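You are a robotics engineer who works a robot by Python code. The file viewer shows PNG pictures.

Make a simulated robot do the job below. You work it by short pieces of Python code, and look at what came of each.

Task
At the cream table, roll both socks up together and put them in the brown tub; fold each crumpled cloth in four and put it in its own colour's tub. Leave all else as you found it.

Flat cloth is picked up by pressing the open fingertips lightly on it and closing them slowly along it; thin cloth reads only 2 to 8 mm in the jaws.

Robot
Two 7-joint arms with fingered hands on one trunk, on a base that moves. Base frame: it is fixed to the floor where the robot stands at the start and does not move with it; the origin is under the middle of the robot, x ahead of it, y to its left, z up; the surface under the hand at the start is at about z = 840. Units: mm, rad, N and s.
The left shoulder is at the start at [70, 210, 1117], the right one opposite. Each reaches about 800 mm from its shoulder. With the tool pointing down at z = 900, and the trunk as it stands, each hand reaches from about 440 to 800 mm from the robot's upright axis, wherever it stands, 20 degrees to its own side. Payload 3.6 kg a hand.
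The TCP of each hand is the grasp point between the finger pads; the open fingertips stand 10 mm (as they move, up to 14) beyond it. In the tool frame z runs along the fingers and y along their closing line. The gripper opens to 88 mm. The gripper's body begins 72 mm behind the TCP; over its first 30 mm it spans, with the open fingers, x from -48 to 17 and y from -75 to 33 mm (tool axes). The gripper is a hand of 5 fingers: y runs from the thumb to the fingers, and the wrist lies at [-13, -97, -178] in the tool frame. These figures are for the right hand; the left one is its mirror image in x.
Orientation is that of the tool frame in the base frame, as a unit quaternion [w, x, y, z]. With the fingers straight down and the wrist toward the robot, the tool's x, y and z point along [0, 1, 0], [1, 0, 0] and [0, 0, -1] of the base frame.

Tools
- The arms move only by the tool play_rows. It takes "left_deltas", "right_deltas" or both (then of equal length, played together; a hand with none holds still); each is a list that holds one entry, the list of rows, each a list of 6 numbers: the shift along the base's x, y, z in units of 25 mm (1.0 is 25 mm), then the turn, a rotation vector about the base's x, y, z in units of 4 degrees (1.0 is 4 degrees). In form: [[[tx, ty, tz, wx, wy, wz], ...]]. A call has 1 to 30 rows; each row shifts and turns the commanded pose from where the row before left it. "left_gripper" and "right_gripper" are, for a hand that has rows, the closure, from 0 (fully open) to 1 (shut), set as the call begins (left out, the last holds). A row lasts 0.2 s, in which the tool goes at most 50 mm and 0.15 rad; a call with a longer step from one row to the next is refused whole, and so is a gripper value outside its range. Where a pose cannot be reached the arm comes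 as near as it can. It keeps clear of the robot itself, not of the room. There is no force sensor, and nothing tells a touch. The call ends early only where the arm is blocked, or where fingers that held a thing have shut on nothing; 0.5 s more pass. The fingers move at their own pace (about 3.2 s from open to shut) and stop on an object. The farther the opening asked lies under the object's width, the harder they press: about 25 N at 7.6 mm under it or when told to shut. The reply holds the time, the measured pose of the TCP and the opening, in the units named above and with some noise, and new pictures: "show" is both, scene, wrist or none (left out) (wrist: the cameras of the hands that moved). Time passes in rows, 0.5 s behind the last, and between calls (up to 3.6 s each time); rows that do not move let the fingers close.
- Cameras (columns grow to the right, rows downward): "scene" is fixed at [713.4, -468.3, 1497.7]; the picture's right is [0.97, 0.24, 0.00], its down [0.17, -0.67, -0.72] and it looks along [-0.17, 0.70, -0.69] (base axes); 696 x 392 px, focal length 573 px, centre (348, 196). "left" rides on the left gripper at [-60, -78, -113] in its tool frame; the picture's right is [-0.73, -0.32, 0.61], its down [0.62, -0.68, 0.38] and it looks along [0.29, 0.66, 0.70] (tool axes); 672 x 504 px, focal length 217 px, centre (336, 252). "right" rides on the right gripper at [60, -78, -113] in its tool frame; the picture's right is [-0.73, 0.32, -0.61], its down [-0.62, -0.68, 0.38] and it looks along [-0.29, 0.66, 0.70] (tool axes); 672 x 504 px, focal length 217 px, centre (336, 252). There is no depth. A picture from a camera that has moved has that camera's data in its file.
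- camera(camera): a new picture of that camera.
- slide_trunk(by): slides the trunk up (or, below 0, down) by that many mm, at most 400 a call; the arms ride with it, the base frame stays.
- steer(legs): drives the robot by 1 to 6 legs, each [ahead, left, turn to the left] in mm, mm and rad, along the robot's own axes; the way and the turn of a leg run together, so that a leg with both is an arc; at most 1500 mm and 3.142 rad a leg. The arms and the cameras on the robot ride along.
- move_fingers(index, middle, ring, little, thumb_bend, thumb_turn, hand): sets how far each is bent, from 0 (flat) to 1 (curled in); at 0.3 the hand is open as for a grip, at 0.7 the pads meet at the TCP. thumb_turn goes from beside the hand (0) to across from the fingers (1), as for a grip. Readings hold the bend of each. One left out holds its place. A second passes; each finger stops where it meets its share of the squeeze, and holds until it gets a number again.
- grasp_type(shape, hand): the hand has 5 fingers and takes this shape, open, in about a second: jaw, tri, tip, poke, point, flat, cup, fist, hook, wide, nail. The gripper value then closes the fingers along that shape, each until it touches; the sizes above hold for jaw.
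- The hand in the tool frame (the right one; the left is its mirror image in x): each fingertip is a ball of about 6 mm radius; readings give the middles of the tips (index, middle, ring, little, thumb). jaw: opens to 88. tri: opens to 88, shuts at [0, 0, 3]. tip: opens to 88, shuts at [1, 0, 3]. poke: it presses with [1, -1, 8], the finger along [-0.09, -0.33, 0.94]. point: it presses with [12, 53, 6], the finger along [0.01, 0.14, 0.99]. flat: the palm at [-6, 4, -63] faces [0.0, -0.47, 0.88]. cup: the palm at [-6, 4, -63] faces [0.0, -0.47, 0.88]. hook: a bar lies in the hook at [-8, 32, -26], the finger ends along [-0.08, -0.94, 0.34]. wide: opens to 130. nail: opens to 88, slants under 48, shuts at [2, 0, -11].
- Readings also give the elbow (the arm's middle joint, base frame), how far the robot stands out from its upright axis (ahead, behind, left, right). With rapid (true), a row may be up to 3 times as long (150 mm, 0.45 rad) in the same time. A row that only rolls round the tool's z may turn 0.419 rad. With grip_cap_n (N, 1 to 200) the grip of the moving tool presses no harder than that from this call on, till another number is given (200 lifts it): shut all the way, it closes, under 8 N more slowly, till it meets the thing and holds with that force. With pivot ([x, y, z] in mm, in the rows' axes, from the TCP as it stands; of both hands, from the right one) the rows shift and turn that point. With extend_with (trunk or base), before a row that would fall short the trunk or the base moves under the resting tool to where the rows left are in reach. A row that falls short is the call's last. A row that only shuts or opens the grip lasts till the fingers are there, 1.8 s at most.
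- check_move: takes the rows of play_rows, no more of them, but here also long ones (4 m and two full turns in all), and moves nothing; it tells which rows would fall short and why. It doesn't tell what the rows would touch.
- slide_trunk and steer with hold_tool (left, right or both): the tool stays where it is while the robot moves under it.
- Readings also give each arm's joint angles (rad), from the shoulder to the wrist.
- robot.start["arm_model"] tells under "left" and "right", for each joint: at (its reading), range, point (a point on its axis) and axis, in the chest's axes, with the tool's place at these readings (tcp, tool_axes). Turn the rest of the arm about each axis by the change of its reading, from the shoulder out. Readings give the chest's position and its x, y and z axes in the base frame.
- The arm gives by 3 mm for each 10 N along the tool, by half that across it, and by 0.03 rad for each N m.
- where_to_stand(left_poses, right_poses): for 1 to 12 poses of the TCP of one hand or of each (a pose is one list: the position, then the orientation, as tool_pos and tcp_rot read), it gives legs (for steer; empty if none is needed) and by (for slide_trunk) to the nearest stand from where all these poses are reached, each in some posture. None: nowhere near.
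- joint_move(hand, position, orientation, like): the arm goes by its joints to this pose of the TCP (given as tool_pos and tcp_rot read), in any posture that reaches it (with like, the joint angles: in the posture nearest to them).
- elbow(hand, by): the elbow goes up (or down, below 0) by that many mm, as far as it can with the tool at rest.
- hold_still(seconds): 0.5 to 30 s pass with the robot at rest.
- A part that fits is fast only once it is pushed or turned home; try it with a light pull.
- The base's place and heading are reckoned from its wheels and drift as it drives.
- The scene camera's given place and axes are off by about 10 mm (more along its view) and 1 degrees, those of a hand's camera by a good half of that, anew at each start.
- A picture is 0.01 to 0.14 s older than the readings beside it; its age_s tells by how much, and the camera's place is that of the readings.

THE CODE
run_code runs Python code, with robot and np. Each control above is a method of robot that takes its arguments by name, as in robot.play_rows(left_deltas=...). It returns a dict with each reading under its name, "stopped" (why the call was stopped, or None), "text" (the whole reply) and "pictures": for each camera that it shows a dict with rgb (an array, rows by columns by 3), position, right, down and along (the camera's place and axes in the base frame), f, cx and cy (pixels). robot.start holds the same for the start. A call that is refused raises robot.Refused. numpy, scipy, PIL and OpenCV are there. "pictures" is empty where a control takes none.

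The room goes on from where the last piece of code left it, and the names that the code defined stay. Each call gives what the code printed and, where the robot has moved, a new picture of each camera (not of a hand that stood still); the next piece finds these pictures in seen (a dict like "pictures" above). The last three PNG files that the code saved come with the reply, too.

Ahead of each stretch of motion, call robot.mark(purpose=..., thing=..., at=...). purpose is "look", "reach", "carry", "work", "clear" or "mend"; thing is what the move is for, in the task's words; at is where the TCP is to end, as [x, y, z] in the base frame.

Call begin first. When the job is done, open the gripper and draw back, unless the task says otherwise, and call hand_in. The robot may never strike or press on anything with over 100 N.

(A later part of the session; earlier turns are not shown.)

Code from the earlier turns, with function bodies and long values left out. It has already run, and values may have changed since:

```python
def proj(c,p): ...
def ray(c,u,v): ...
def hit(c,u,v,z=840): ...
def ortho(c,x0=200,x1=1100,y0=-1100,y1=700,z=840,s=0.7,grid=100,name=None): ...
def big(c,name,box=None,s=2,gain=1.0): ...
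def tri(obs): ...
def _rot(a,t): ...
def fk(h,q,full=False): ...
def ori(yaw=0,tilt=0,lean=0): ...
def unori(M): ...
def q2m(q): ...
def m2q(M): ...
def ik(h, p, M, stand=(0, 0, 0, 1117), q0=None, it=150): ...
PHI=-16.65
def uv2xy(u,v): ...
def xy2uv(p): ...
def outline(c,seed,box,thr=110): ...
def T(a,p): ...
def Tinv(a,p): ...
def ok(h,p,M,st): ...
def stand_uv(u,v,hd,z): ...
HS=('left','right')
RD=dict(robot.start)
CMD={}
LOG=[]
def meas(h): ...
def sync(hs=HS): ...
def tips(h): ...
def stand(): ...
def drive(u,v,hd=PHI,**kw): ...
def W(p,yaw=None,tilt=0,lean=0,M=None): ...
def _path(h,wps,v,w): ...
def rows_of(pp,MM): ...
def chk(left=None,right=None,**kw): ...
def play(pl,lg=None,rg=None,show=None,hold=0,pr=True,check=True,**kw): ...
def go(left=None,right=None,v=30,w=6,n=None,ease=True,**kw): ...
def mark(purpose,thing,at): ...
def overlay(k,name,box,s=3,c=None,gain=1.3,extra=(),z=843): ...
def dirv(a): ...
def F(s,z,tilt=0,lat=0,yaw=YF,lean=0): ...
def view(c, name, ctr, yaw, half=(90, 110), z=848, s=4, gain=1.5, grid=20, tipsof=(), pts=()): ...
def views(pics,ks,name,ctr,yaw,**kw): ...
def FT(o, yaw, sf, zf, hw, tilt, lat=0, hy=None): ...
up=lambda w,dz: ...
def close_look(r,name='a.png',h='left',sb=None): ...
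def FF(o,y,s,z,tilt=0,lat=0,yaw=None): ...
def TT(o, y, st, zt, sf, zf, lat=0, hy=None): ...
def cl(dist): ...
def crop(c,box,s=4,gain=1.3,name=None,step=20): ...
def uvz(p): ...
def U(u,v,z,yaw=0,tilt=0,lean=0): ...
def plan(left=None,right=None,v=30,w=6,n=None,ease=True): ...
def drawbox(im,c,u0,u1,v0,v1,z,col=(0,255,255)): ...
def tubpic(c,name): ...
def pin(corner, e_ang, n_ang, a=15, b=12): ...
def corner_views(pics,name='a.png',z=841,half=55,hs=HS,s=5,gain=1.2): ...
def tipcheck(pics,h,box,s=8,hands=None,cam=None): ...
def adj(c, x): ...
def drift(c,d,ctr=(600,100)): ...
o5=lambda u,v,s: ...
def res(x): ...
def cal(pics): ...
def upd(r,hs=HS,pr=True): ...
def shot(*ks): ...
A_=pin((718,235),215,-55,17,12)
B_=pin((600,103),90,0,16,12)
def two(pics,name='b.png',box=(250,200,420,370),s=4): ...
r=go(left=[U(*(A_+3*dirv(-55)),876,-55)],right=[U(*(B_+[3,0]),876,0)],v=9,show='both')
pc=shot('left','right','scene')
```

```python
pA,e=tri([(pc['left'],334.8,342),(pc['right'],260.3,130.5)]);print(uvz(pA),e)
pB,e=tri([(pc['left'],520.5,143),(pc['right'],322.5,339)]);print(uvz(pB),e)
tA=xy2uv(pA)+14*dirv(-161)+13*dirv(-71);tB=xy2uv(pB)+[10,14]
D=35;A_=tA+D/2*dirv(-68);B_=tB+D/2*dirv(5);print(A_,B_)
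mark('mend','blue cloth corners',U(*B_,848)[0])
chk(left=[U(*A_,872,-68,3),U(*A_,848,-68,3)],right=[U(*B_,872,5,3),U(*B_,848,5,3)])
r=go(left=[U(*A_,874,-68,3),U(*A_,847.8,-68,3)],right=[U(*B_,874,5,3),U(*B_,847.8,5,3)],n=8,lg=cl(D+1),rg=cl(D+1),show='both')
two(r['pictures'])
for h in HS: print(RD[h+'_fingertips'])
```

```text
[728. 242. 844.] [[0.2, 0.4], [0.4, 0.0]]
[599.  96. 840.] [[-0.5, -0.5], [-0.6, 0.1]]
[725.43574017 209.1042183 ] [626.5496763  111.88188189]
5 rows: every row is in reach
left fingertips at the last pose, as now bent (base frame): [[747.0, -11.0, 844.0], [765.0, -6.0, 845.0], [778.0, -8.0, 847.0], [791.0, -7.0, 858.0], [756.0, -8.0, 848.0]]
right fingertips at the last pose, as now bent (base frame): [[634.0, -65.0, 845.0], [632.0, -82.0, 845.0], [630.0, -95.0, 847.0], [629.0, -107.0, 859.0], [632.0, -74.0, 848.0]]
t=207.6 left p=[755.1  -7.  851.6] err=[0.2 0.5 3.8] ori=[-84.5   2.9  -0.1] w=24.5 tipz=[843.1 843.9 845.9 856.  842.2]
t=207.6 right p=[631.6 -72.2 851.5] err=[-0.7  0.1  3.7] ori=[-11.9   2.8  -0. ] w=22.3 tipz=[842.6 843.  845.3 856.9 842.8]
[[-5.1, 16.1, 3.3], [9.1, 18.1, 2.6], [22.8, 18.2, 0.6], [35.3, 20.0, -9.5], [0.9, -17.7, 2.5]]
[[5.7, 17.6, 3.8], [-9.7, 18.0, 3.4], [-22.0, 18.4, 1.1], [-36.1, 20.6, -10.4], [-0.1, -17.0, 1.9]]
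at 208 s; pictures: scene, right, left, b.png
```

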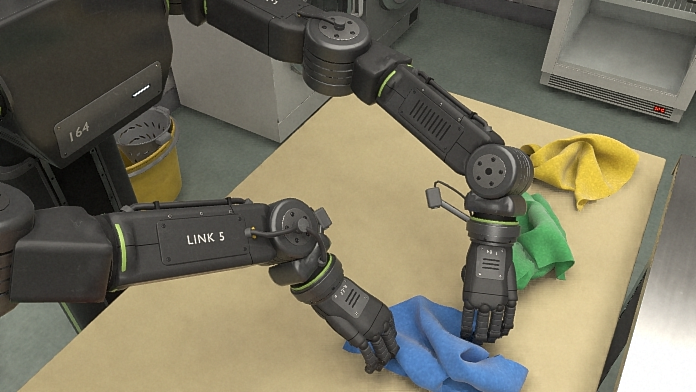

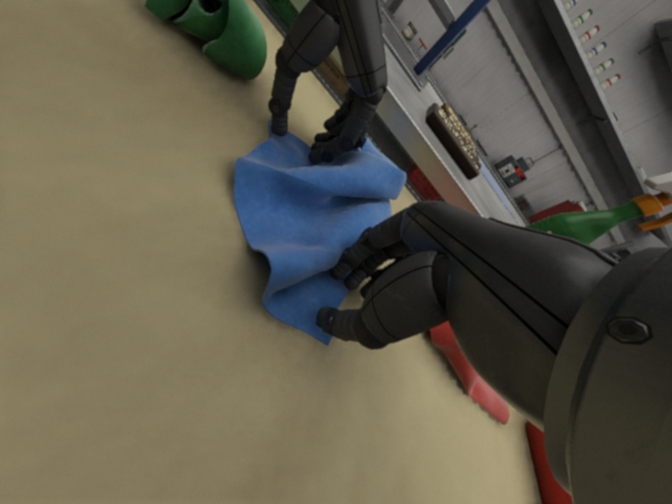

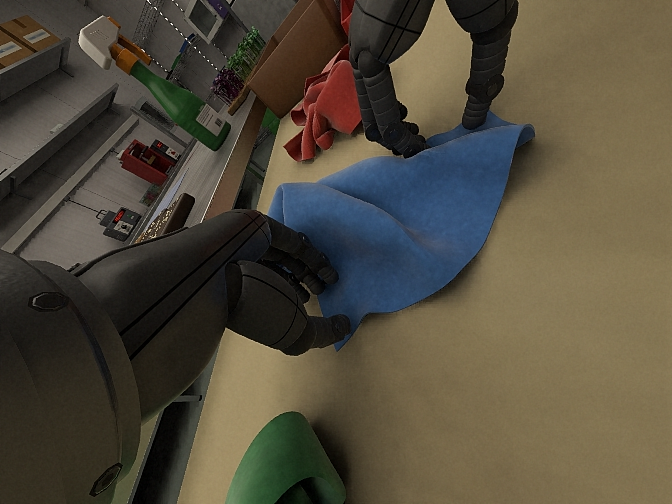

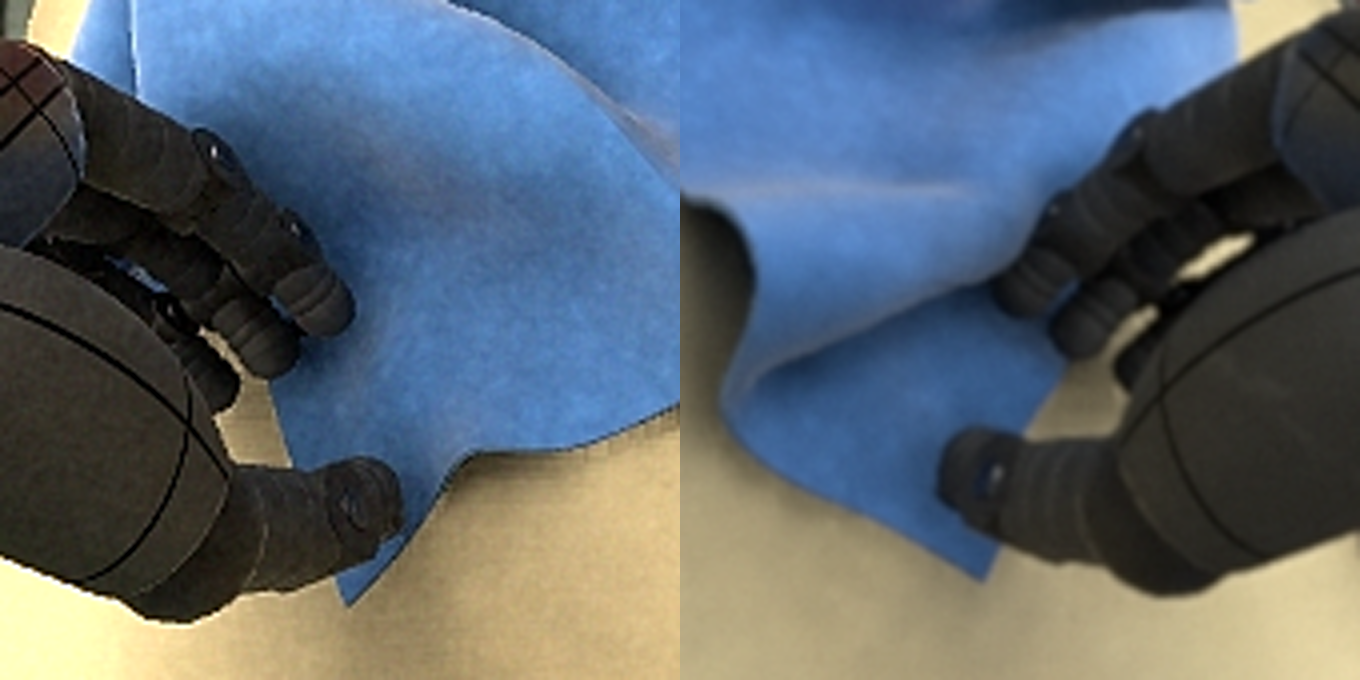

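```python
r=go(left=[U(*A_,848.5,-68,5)],right=[U(*B_,848.5,5,5)],n=4,hold=3,lg=1,rg=1,show='both')
two(r['pictures'])
for h in HS: print(RD[h+'_fingertips'])
```

```text
t=209.6 left p=[755.4  -6.7 851.7] err=[0.5 0.8 3.2] ori=[-84.6   5.   -0.1] w=0.0 tipz=[842.5 841.5 845.6 856.  842.9]
t=209.6 right p=[632.  -72.1 850.7] err=[-0.3  0.2  2.2] ori=[-11.7   5.    0.1] w=0.0 tipz=[841.8 842.7 845.3 854.3 845. ]
[[-5.9, 3.7, 3.6], [10.3, -1.2, 4.1], [22.7, -1.6, -0.1], [35.6, -0.1, -10.4], [0.6, -3.0, 2.5]]
[[4.8, 0.3, 2.9], [-10.0, 0.4, 2.0], [-23.5, -1.1, -0.7], [-35.4, -0.1, -9.7], [-2.4, 1.6, -0.2]]
at 210 s; pictures: scene, right, left, b.png
```

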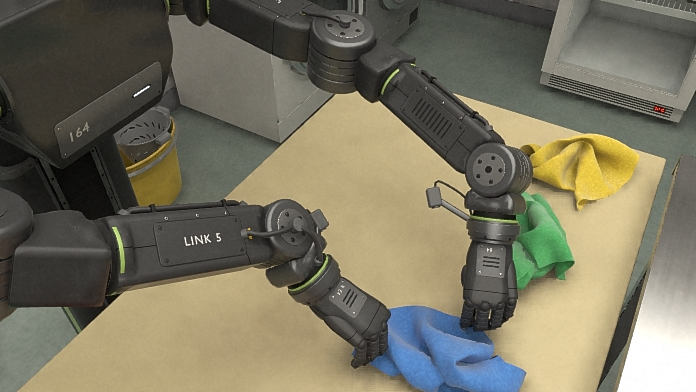

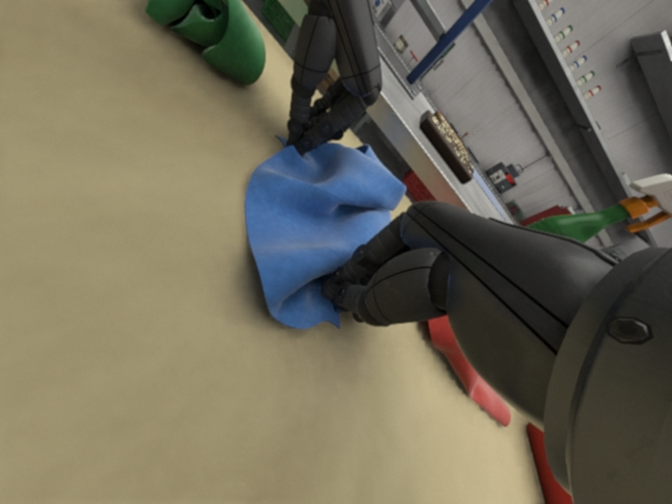

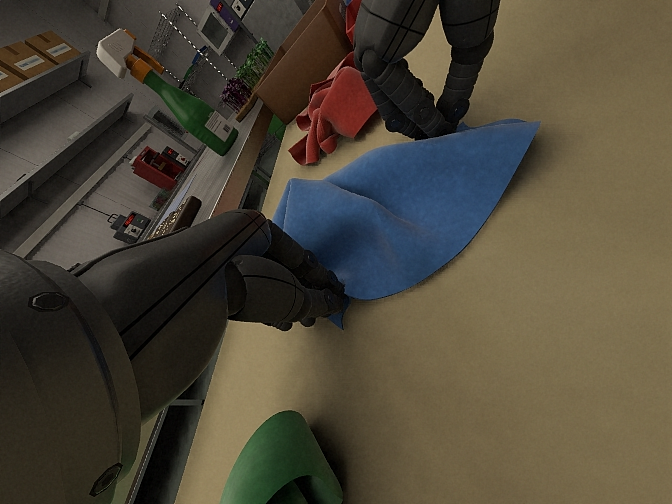

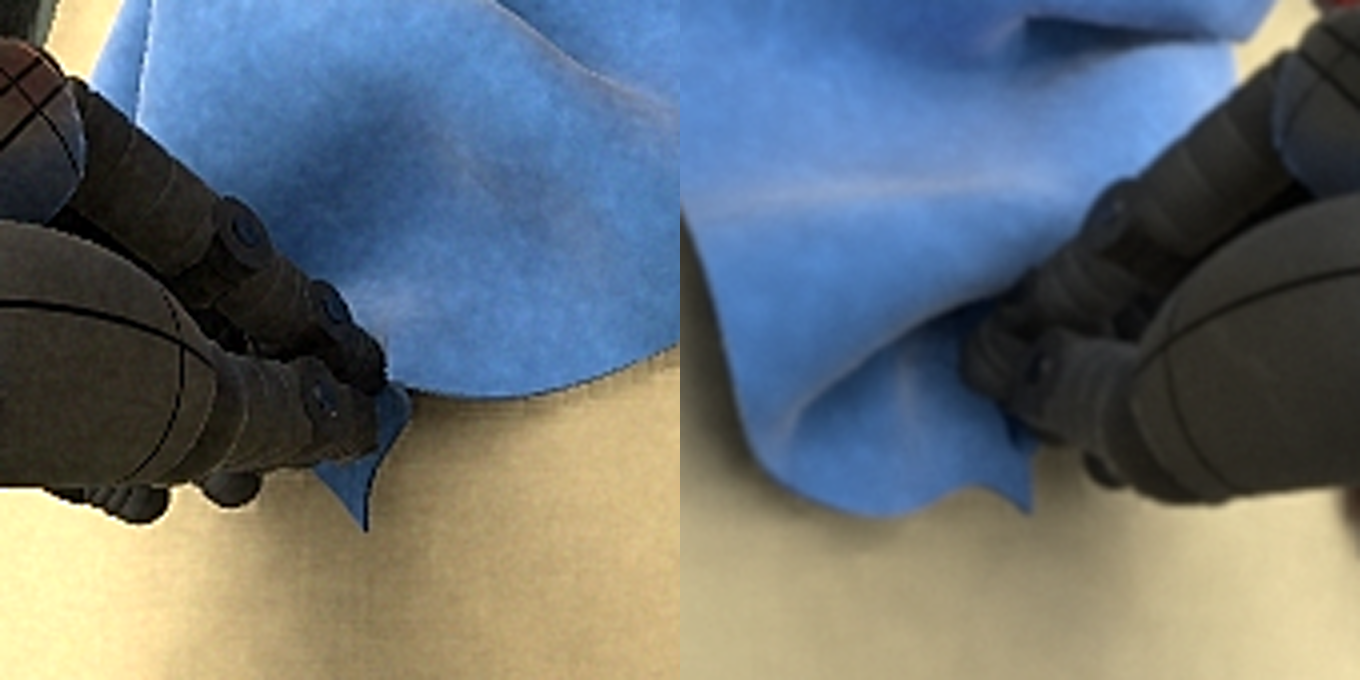

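```python
r=go(left=[U(*A_,878,-68,5)],right=[U(*B_,878,5,5)],v=9,show='both')
two(r['pictures'])
for h in HS: print(RD[h+'_fingertips'])
```

```text
t=214.1 left p=[754.4  -6.4 878.6] err=[-0.5  1.1  0.6] ori=[-84.6   5.   -0.1] w=0.0 tipz=[868.5 870.5 872.8 882.9 872.1]
t=214.1 right p=[632.  -72.3 878.4] err=[-0.3  0.   0.4] ori=[-11.7   5.    0.1] w=0.0 tipz=[869.3 869.6 872.9 882.3 871.8]
[[-7.5, 4.4, 4.5], [9.9, -0.9, 2.0], [22.7, 1.7, -0.1], [35.6, 3.5, -10.1], [0.1, -0.3, 0.5]]
[[7.0, 1.2, 3.2], [-10.2, 1.4, 2.9], [-23.3, 2.3, -0.3], [-35.1, 4.0, -9.7], [-2.2, -0.8, 0.5]]
at 214 s; pictures: scene, right, left, b.png
```

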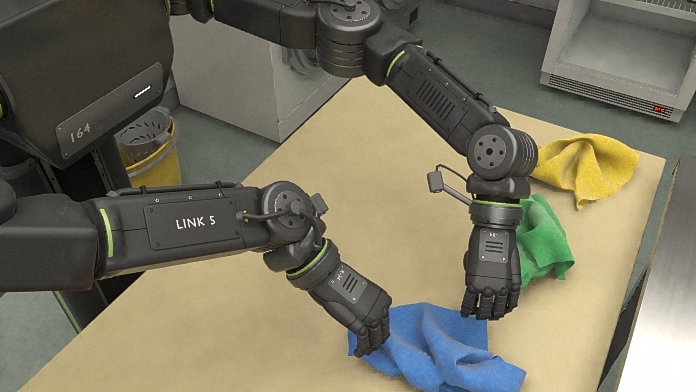

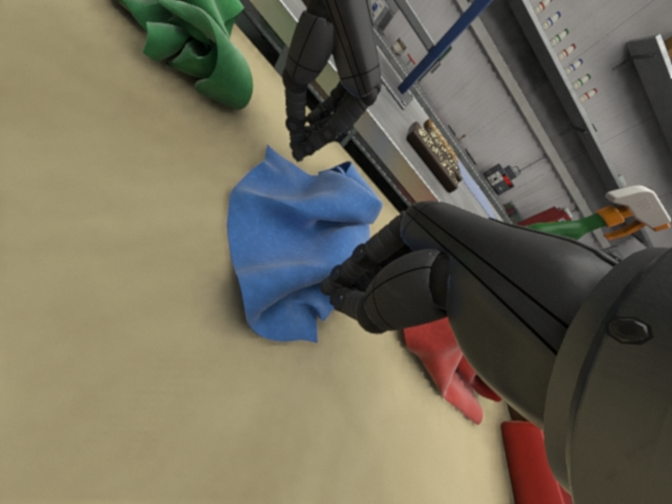

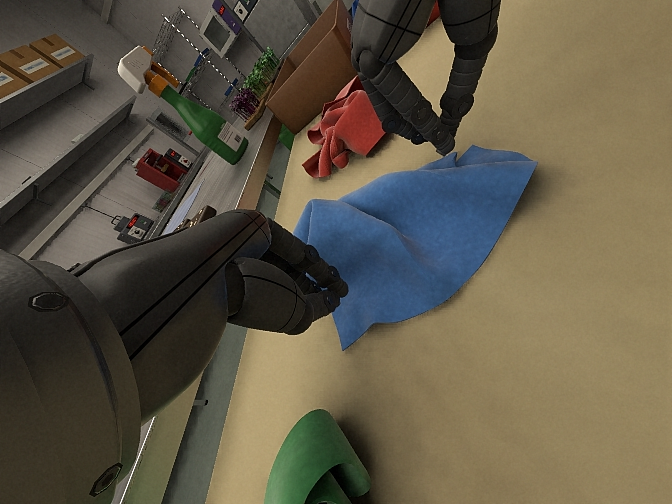

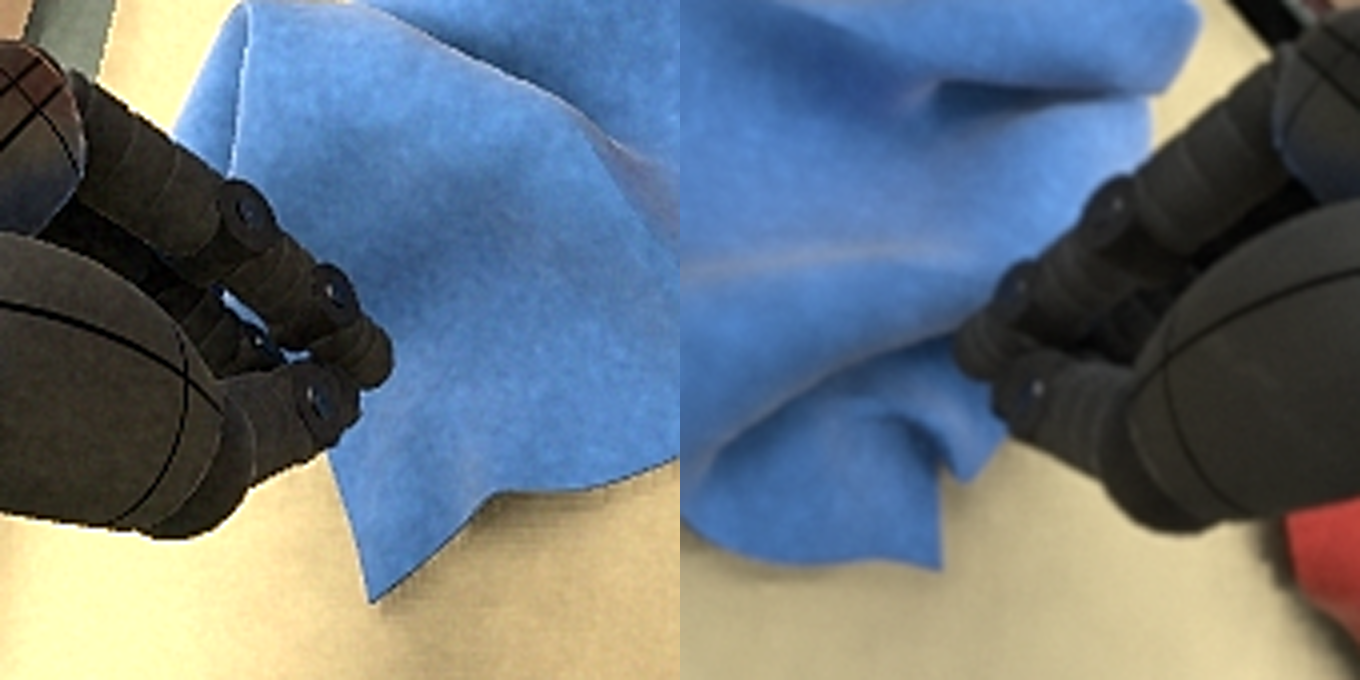

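```python
pc=shot('left','right','scene')
views(pc,['left','right','scene'],'a.png',uv2xy(680,165),PHI,half=(100,110),s=2.7,z=842,gain=1.2,tipsof=HS)
crop(pc['left'],(270,120,560,370),s=4,gain=1.6,step=20,name='b.png');crop(pc['right'],(210,130,400,360),s=4,gain=1.2,step=20,name='c.png')
```

```text
at 214 s; pictures: a.png, b.png, c.png
```

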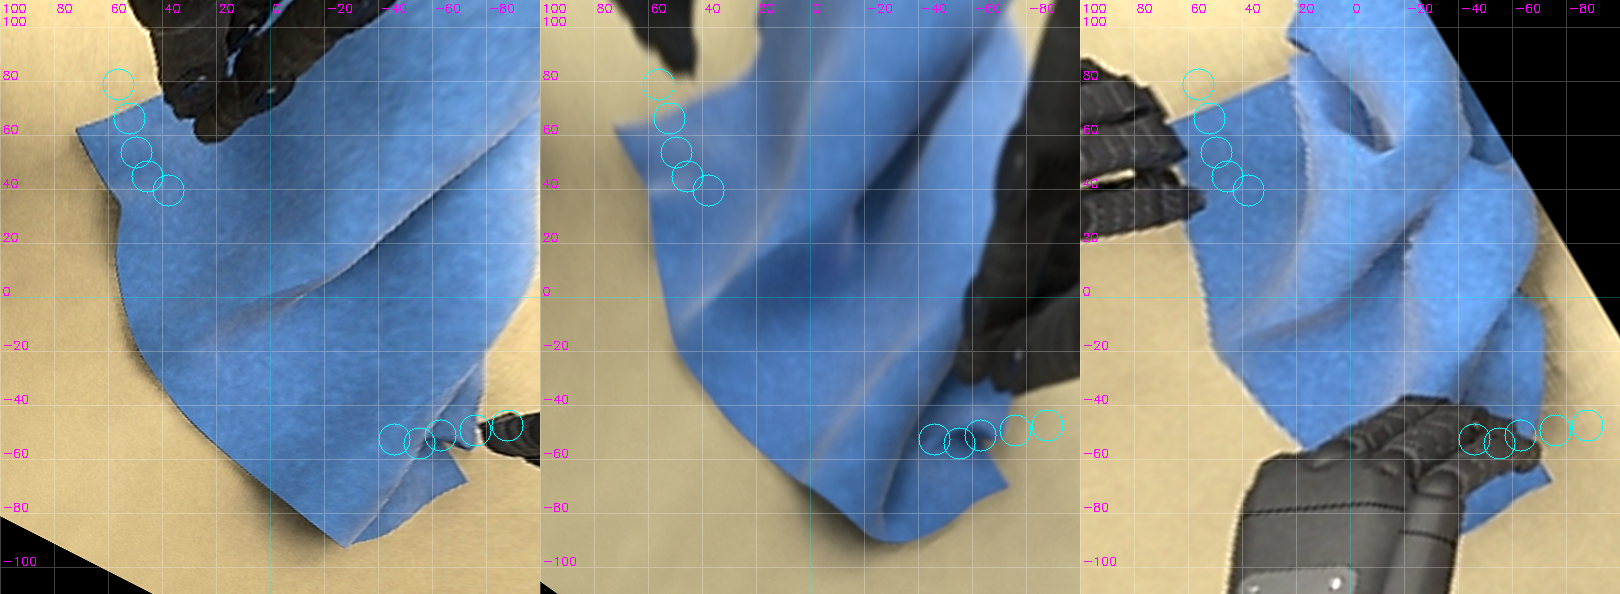

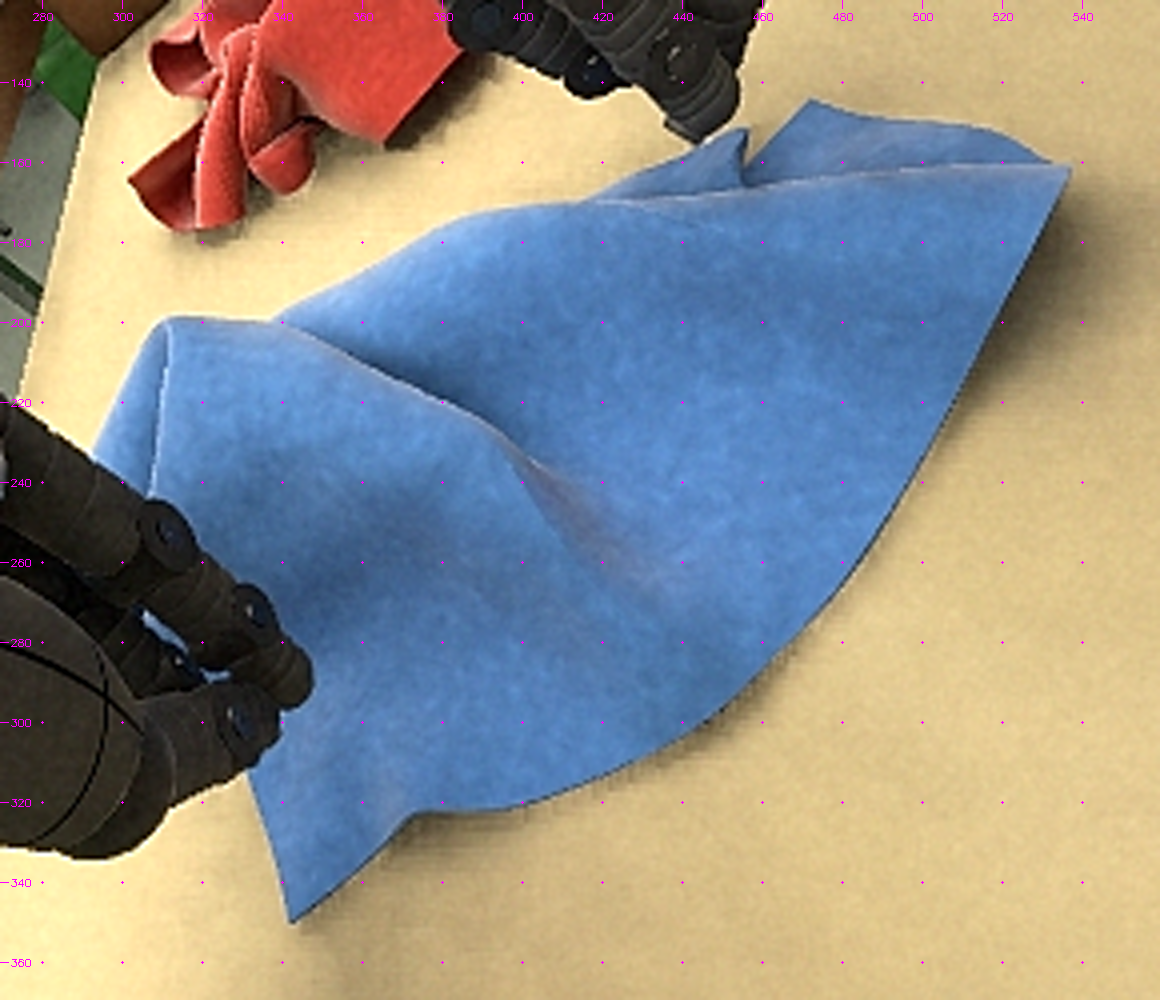

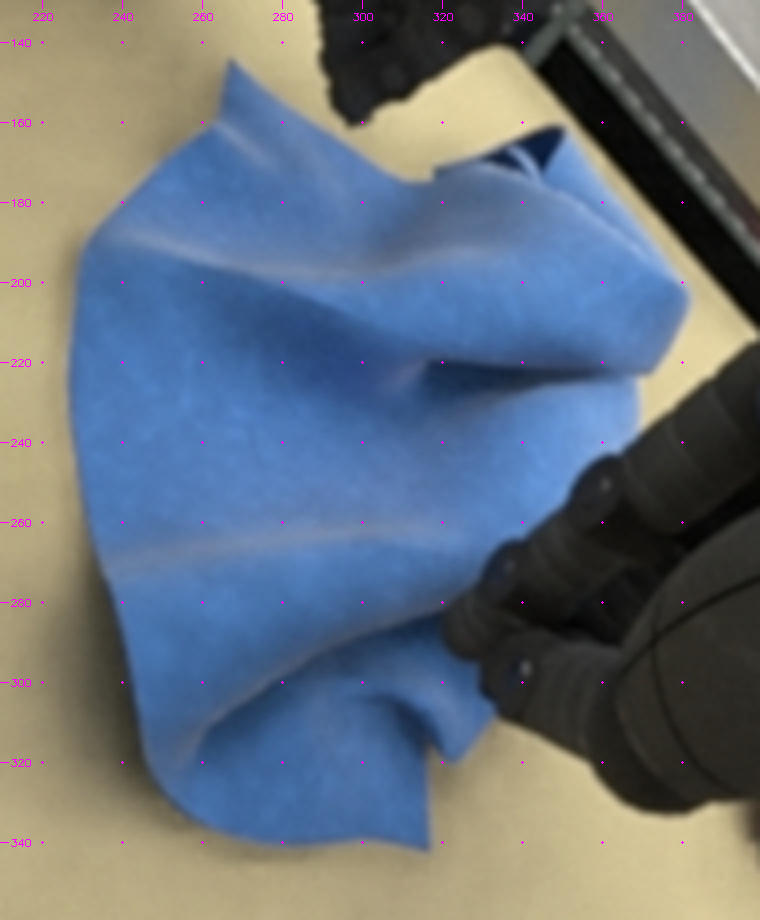

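```python
def TH(uv,zb,yaw,dist,tilt):
    # TCP pose that puts the thumb's ball bottom at (uv, zb)
    t=np.radians(tilt);c=np.array(uv,float)+(dist/2*np.cos(t)-2.5*np.sin(t))*dirv(yaw)
    return U(*c,zb+6+dist/2*np.sin(t)+2.5*np.cos(t),yaw,tilt)
tA=np.array([736,220.]);tB=np.array([615,108.5]);tA2=np.array([600,277.]);tB2=np.array([592,67.])
mark('work','spread blue cloth',U(*tB2,850)[0])
r=go(left=[TH(tA,862,-68,20,12),TH(tA,840.5,-68,20,12)],right=[TH(tB,862,15,20,12),TH(tB,840.5,15,20,12)],n=6,lg=cl(20),rg=cl(20),grip_cap_n=7,show='both')
two(r['pictures'],'b.png')
Lp=[TH(tA*.4+tA2*.6,840.5,-54,58,11),TH(tA2,840.5,-45,58,11)];Rp=[TH(tB*.4+tB2*.6,840.5,33,58,11),TH(tB2,840.5,45,58,11)]
r=go(left=Lp,right=Rp,n=12,lg=cl(58),rg=cl(58),show='both')
views(r['pictures'],['left','right','scene'],'a.png',uv2xy(670,172),PHI,half=(135,120),s=2,z=842,gain=1.2,tipsof=HS)
```

```text
t=215.9 left p=[769.3  -8.2 852.7] err=[0.3 1.1 1.7] ori=[-84.6  11.8   0.1] w=7.6 tipz=[844.9 846.2 848.7 858.8 843.3]
t=215.9 right p=[628.5 -72.3 852.6] err=[-1.1  0.2  1.6] ori=[-1.7 11.8  0. ] w=7.6 tipz=[845.4 846.  848.8 858.6 843. ]
t=218.8 left p=[665.5  70.6 856.8] err=[-2.   1.8  2.3] ori=[-61.8  10.9  -0. ] w=46.6 tipz=[854.3 853.4 856.3 866.8 842.1]
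t=218.8 right p=[611.  -91.5 856.9] err=[-0.   0.6  2.4] ori=[28.5 10.8  0. ] w=46.3 tipz=[853.5 853.2 856.4 866.8 842.5]
at 219 s; pictures: scene, right, left, b.png, a.png
```

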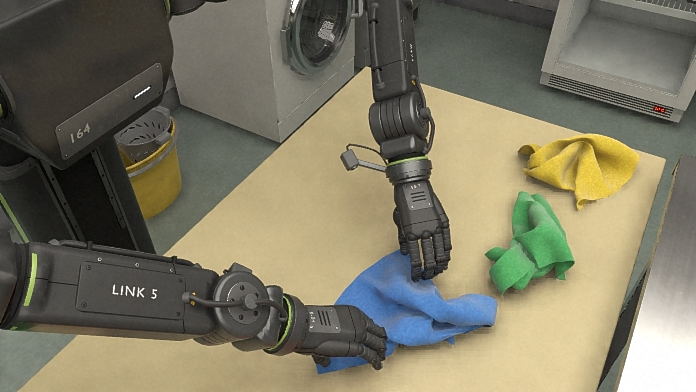

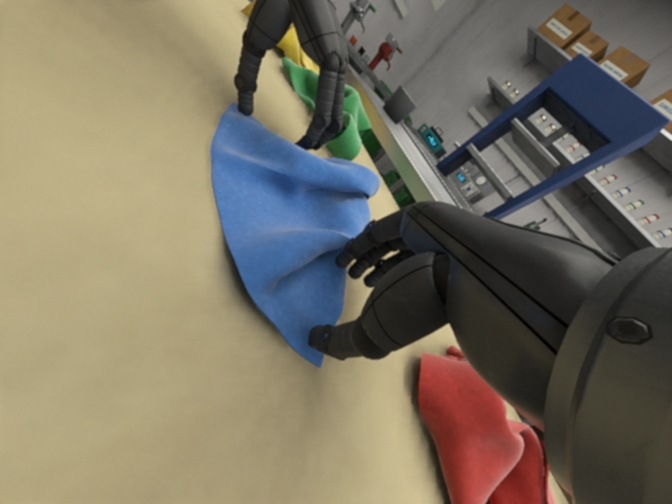

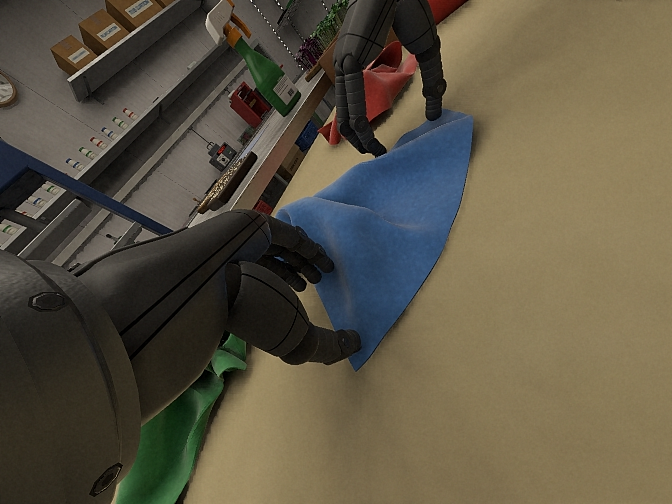

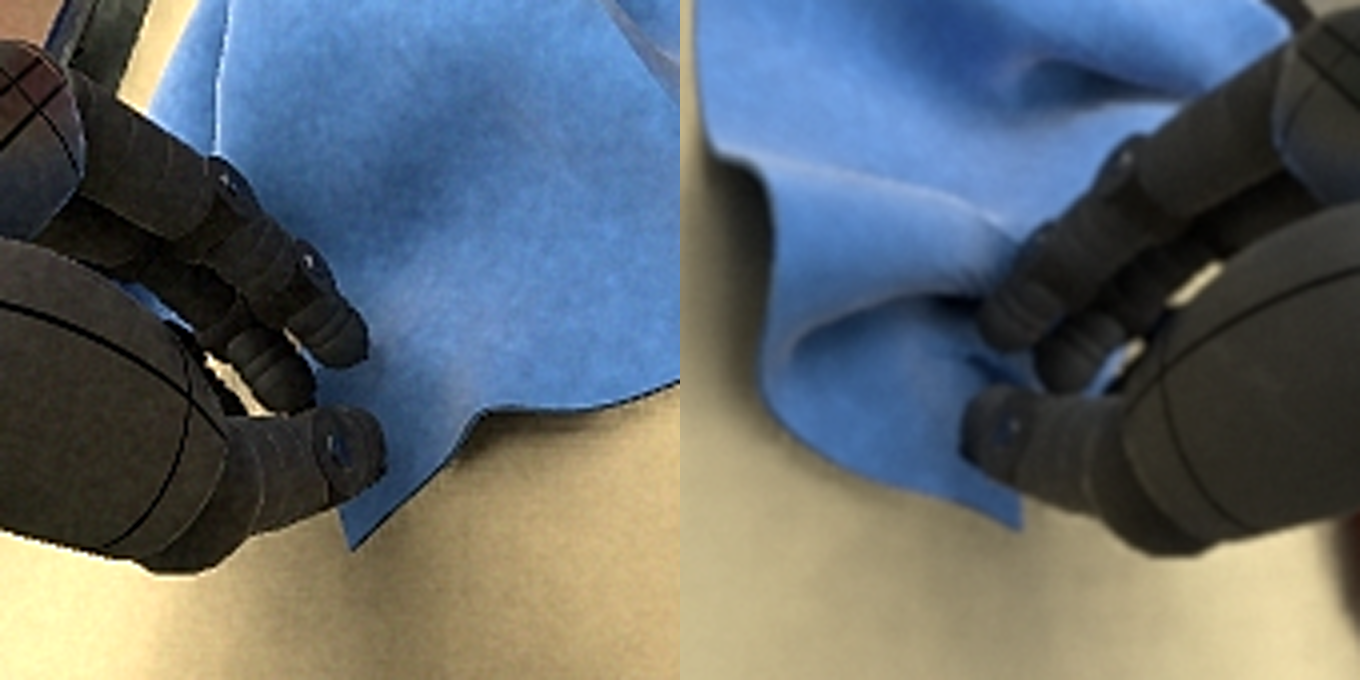

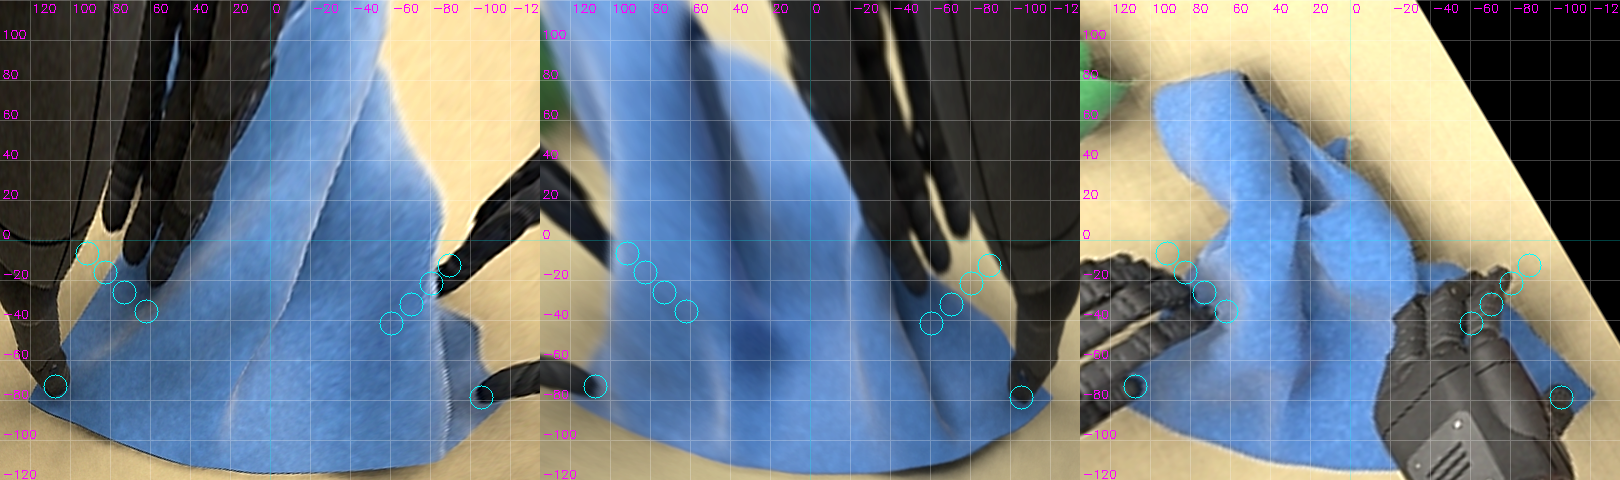

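```python
r=go(left=[TH(tA2,840.5,-60,58,9),TH(tA2,839.7,-62,58,1.5)],right=[TH(tB2,840.5,66,58,9),TH(tB2,839.7,68,58,1.5)],n=7,show='both')
two(r['pictures'],'a.png')
cA=xy2uv(CMD['left'][0]);cB=xy2uv(CMD['right'][0])
r=go(left=[U(*cA,849,-62,3)],right=[U(*cB,849,68,3)],n=8,hold=5,lg=1,rg=1,show='both')
two(r['pictures'])
for h in HS: print(RD[h+'_fingertips'])
```

```text
t=220.8 left p=[658.3  67.4 851.5] err=[-1.6  2.3  2.5] ori=[-78.4   1.3  -0.1] w=45.9 tipz=[844.1 843.3 846.1 856.4 841.8]
t=220.8 right p=[603.3 -82.8 851. ] err=[-1.1  0.   2. ] ori=[51.5  1.2 -0.2] w=45.7 tipz=[842.8 842.6 845.7 856.1 843. ]
t=224.7 left p=[658.2  67.4 851.7] err=[-1.7  2.3  2.7] ori=[-78.8   3.    0.1] w=0.0 tipz=[843.  842.3 845.2 856.3 843. ]
t=224.7 right p=[603.8 -83.1 851.9] err=[-0.6 -0.3  2.9] ori=[51.6  2.5 -0.1] w=45.7 tipz=[844.3 844.1 847.2 857.6 841.5]
[[-4.8, -1.6, 2.6], [8.9, 0.2, 3.4], [22.4, -1.4, 0.4], [36.1, -0.2, -10.6], [-0.8, -6.0, 2.4]]
[[5.2, 28.6, 2.8], [-8.8, 27.9, 3.0], [-23.4, 29.3, 0.0], [-36.2, 31.0, -10.3], [-0.8, -28.9, 3.2]]
at 225 s; pictures: scene, right, left, a.png, b.png
```

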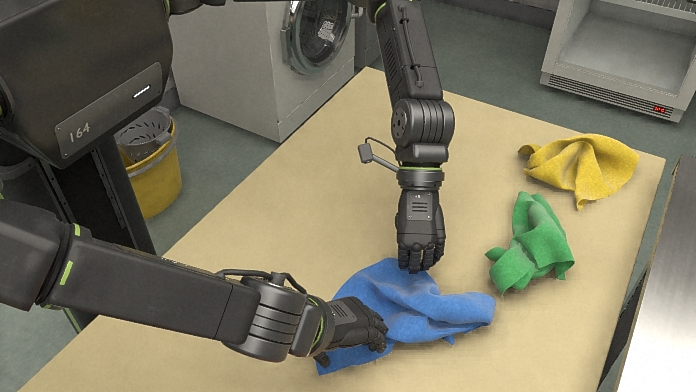

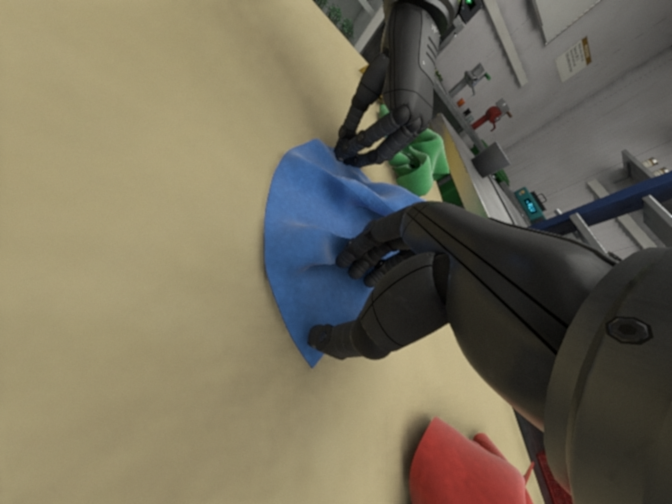

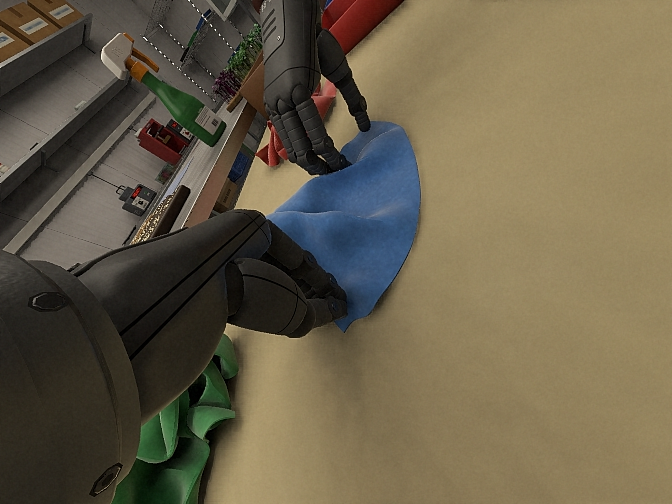

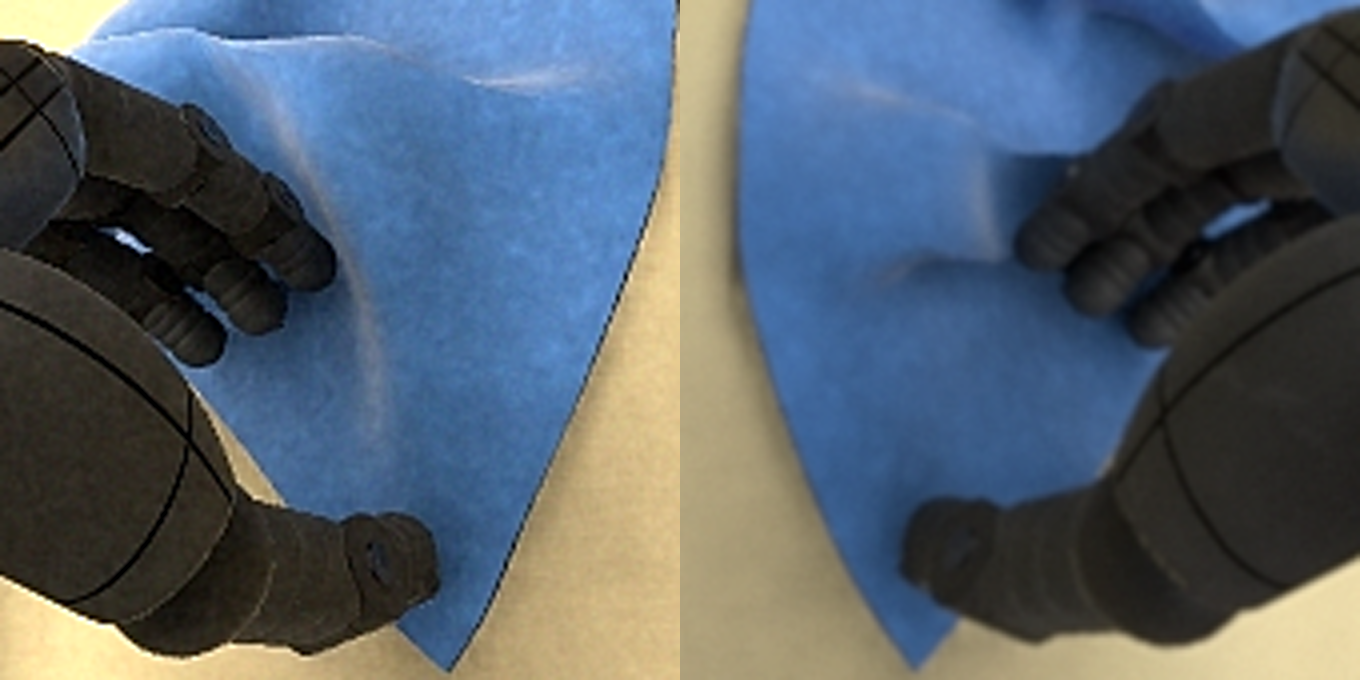

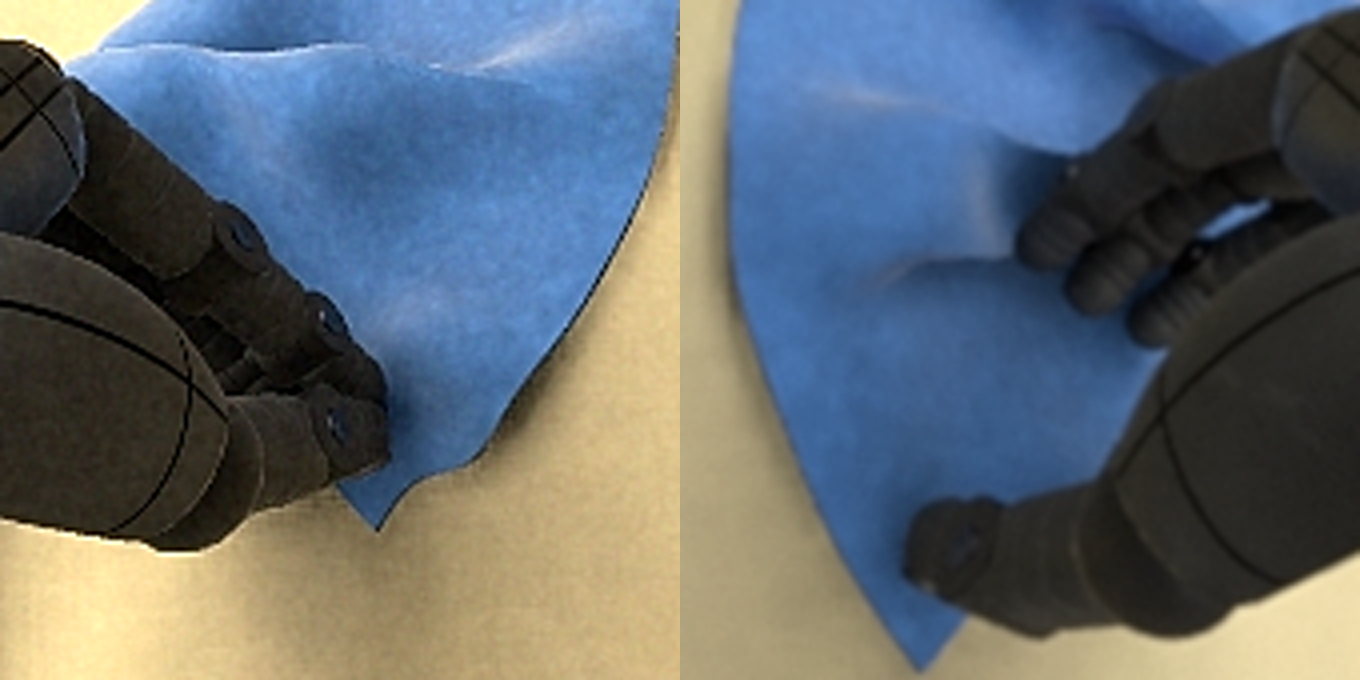

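```python
mark('mend','blue cloth corners',U(*cB,848)[0])
r=go(left=[U(*cA,849.5,-62,3),U(*cA,848,-62,0)],right=[U(*cB,849,68,2),U(*cB,848,68,0)],n=9,lg=cl(58),rg=cl(58),grip_cap_n=25,show='both')
two(r['pictures'])
for h in HS: print(RD[h+'_fingertips'],RD[h+'_tcp_rot'],np.round(m2q(CMD[h][1]),3))
```

```text
t=227.1 left p=[658.2  66.4 850.7] err=[-1.7  1.3  2.7] ori=[-78.6   0.1  -0. ] w=48.1 tipz=[840.8 841.6 844.9 854.8 841.7]
t=227.1 right p=[604.5 -83.  850.7] err=[ 0.1 -0.2  2.7] ori=[51.5  0.2  0.2] w=45.0 tipz=[842.  841.8 844.7 855.  841.4]
[[-4.9, 28.4, 4.0], [9.3, 29.0, 3.2], [22.5, 28.4, -0.1], [36.7, 31.0, -10.0], [0.1, -31.9, 2.9]] [0.001, 0.995, 0.099, 0.0] [0.    0.995 0.099 0.   ]
[[5.2, 28.6, 2.8], [-8.8, 27.9, 3.0], [-23.4, 29.3, 0.0], [-36.2, 31.0, -10.3], [-0.8, -28.9, 3.2]] [-0.001, 0.33, 0.944, 0.002] [0.    0.331 0.944 0.   ]
at 227 s; pictures: scene, left, b.png
```

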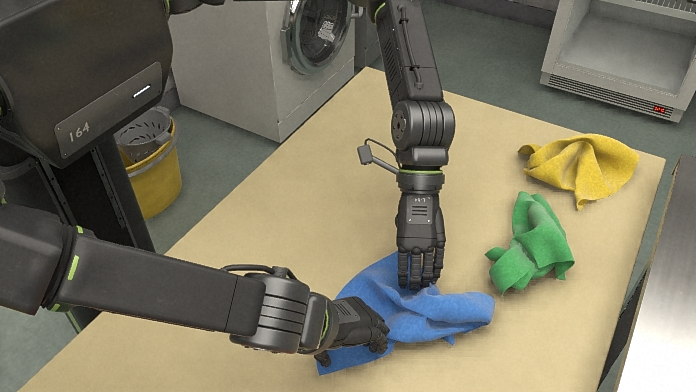

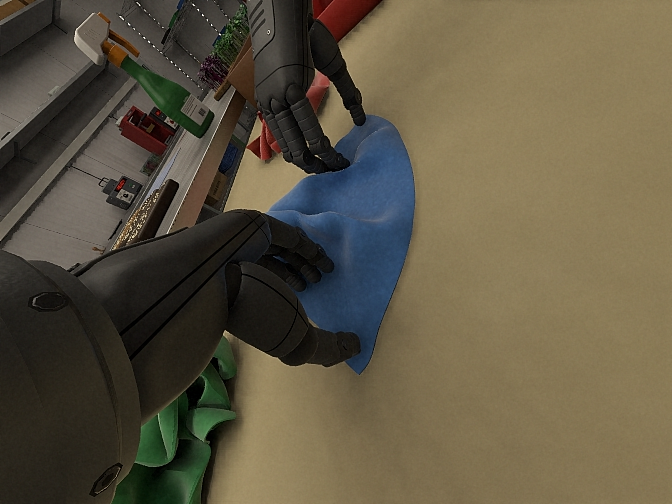

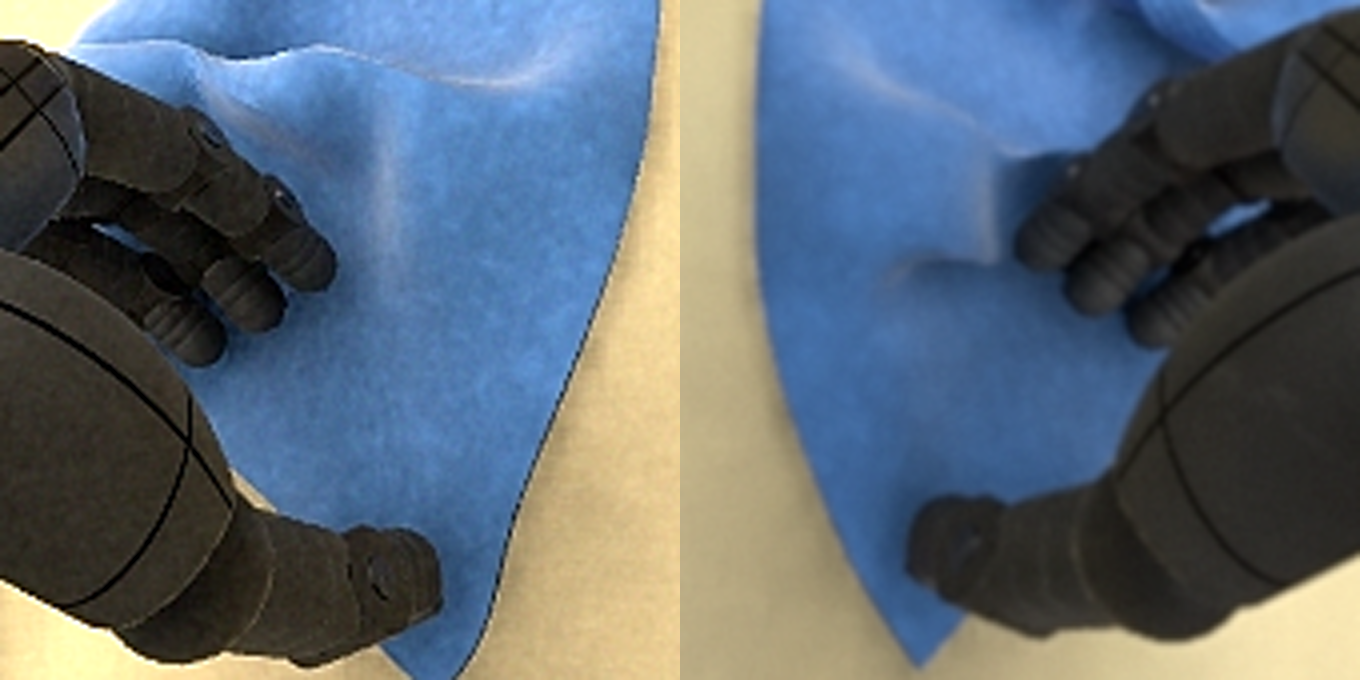

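```python
r=go(left=[U(*cA,847.7,-62,0.2)],right=[U(*cB,847.7,68,0.2)],n=1,hold=9,lg=1,rg=1,show='both')
two(r['pictures'])
for h in HS: print(RD[h+'_fingertips'])
```

```text
t=229.7 left p=[658.1  66.9 850.7] err=[-1.8  1.8  3. ] ori=[-78.6   0.4   0.1] w=45.2 tipz=[840.7 841.7 845.  854.9 842.4]
t=229.7 right p=[604.5 -83.4 851.2] err=[ 0.1 -0.6  3.5] ori=[51.5 -0.1 -0. ] w=0.0 tipz=[842.3 841.  843.9 855.1 841.9]
[[-5.6, 28.3, 4.2], [9.3, 29.0, 3.2], [22.5, 28.4, -0.1], [36.7, 31.0, -10.0], [0.3, -29.6, 2.1]]
[[6.2, 2.7, 2.9], [-9.7, 3.7, 4.2], [-22.4, -1.2, 1.3], [-34.7, 0.1, -9.9], [0.4, -9.9, 3.3]]
at 230 s; pictures: scene, right, b.png
```

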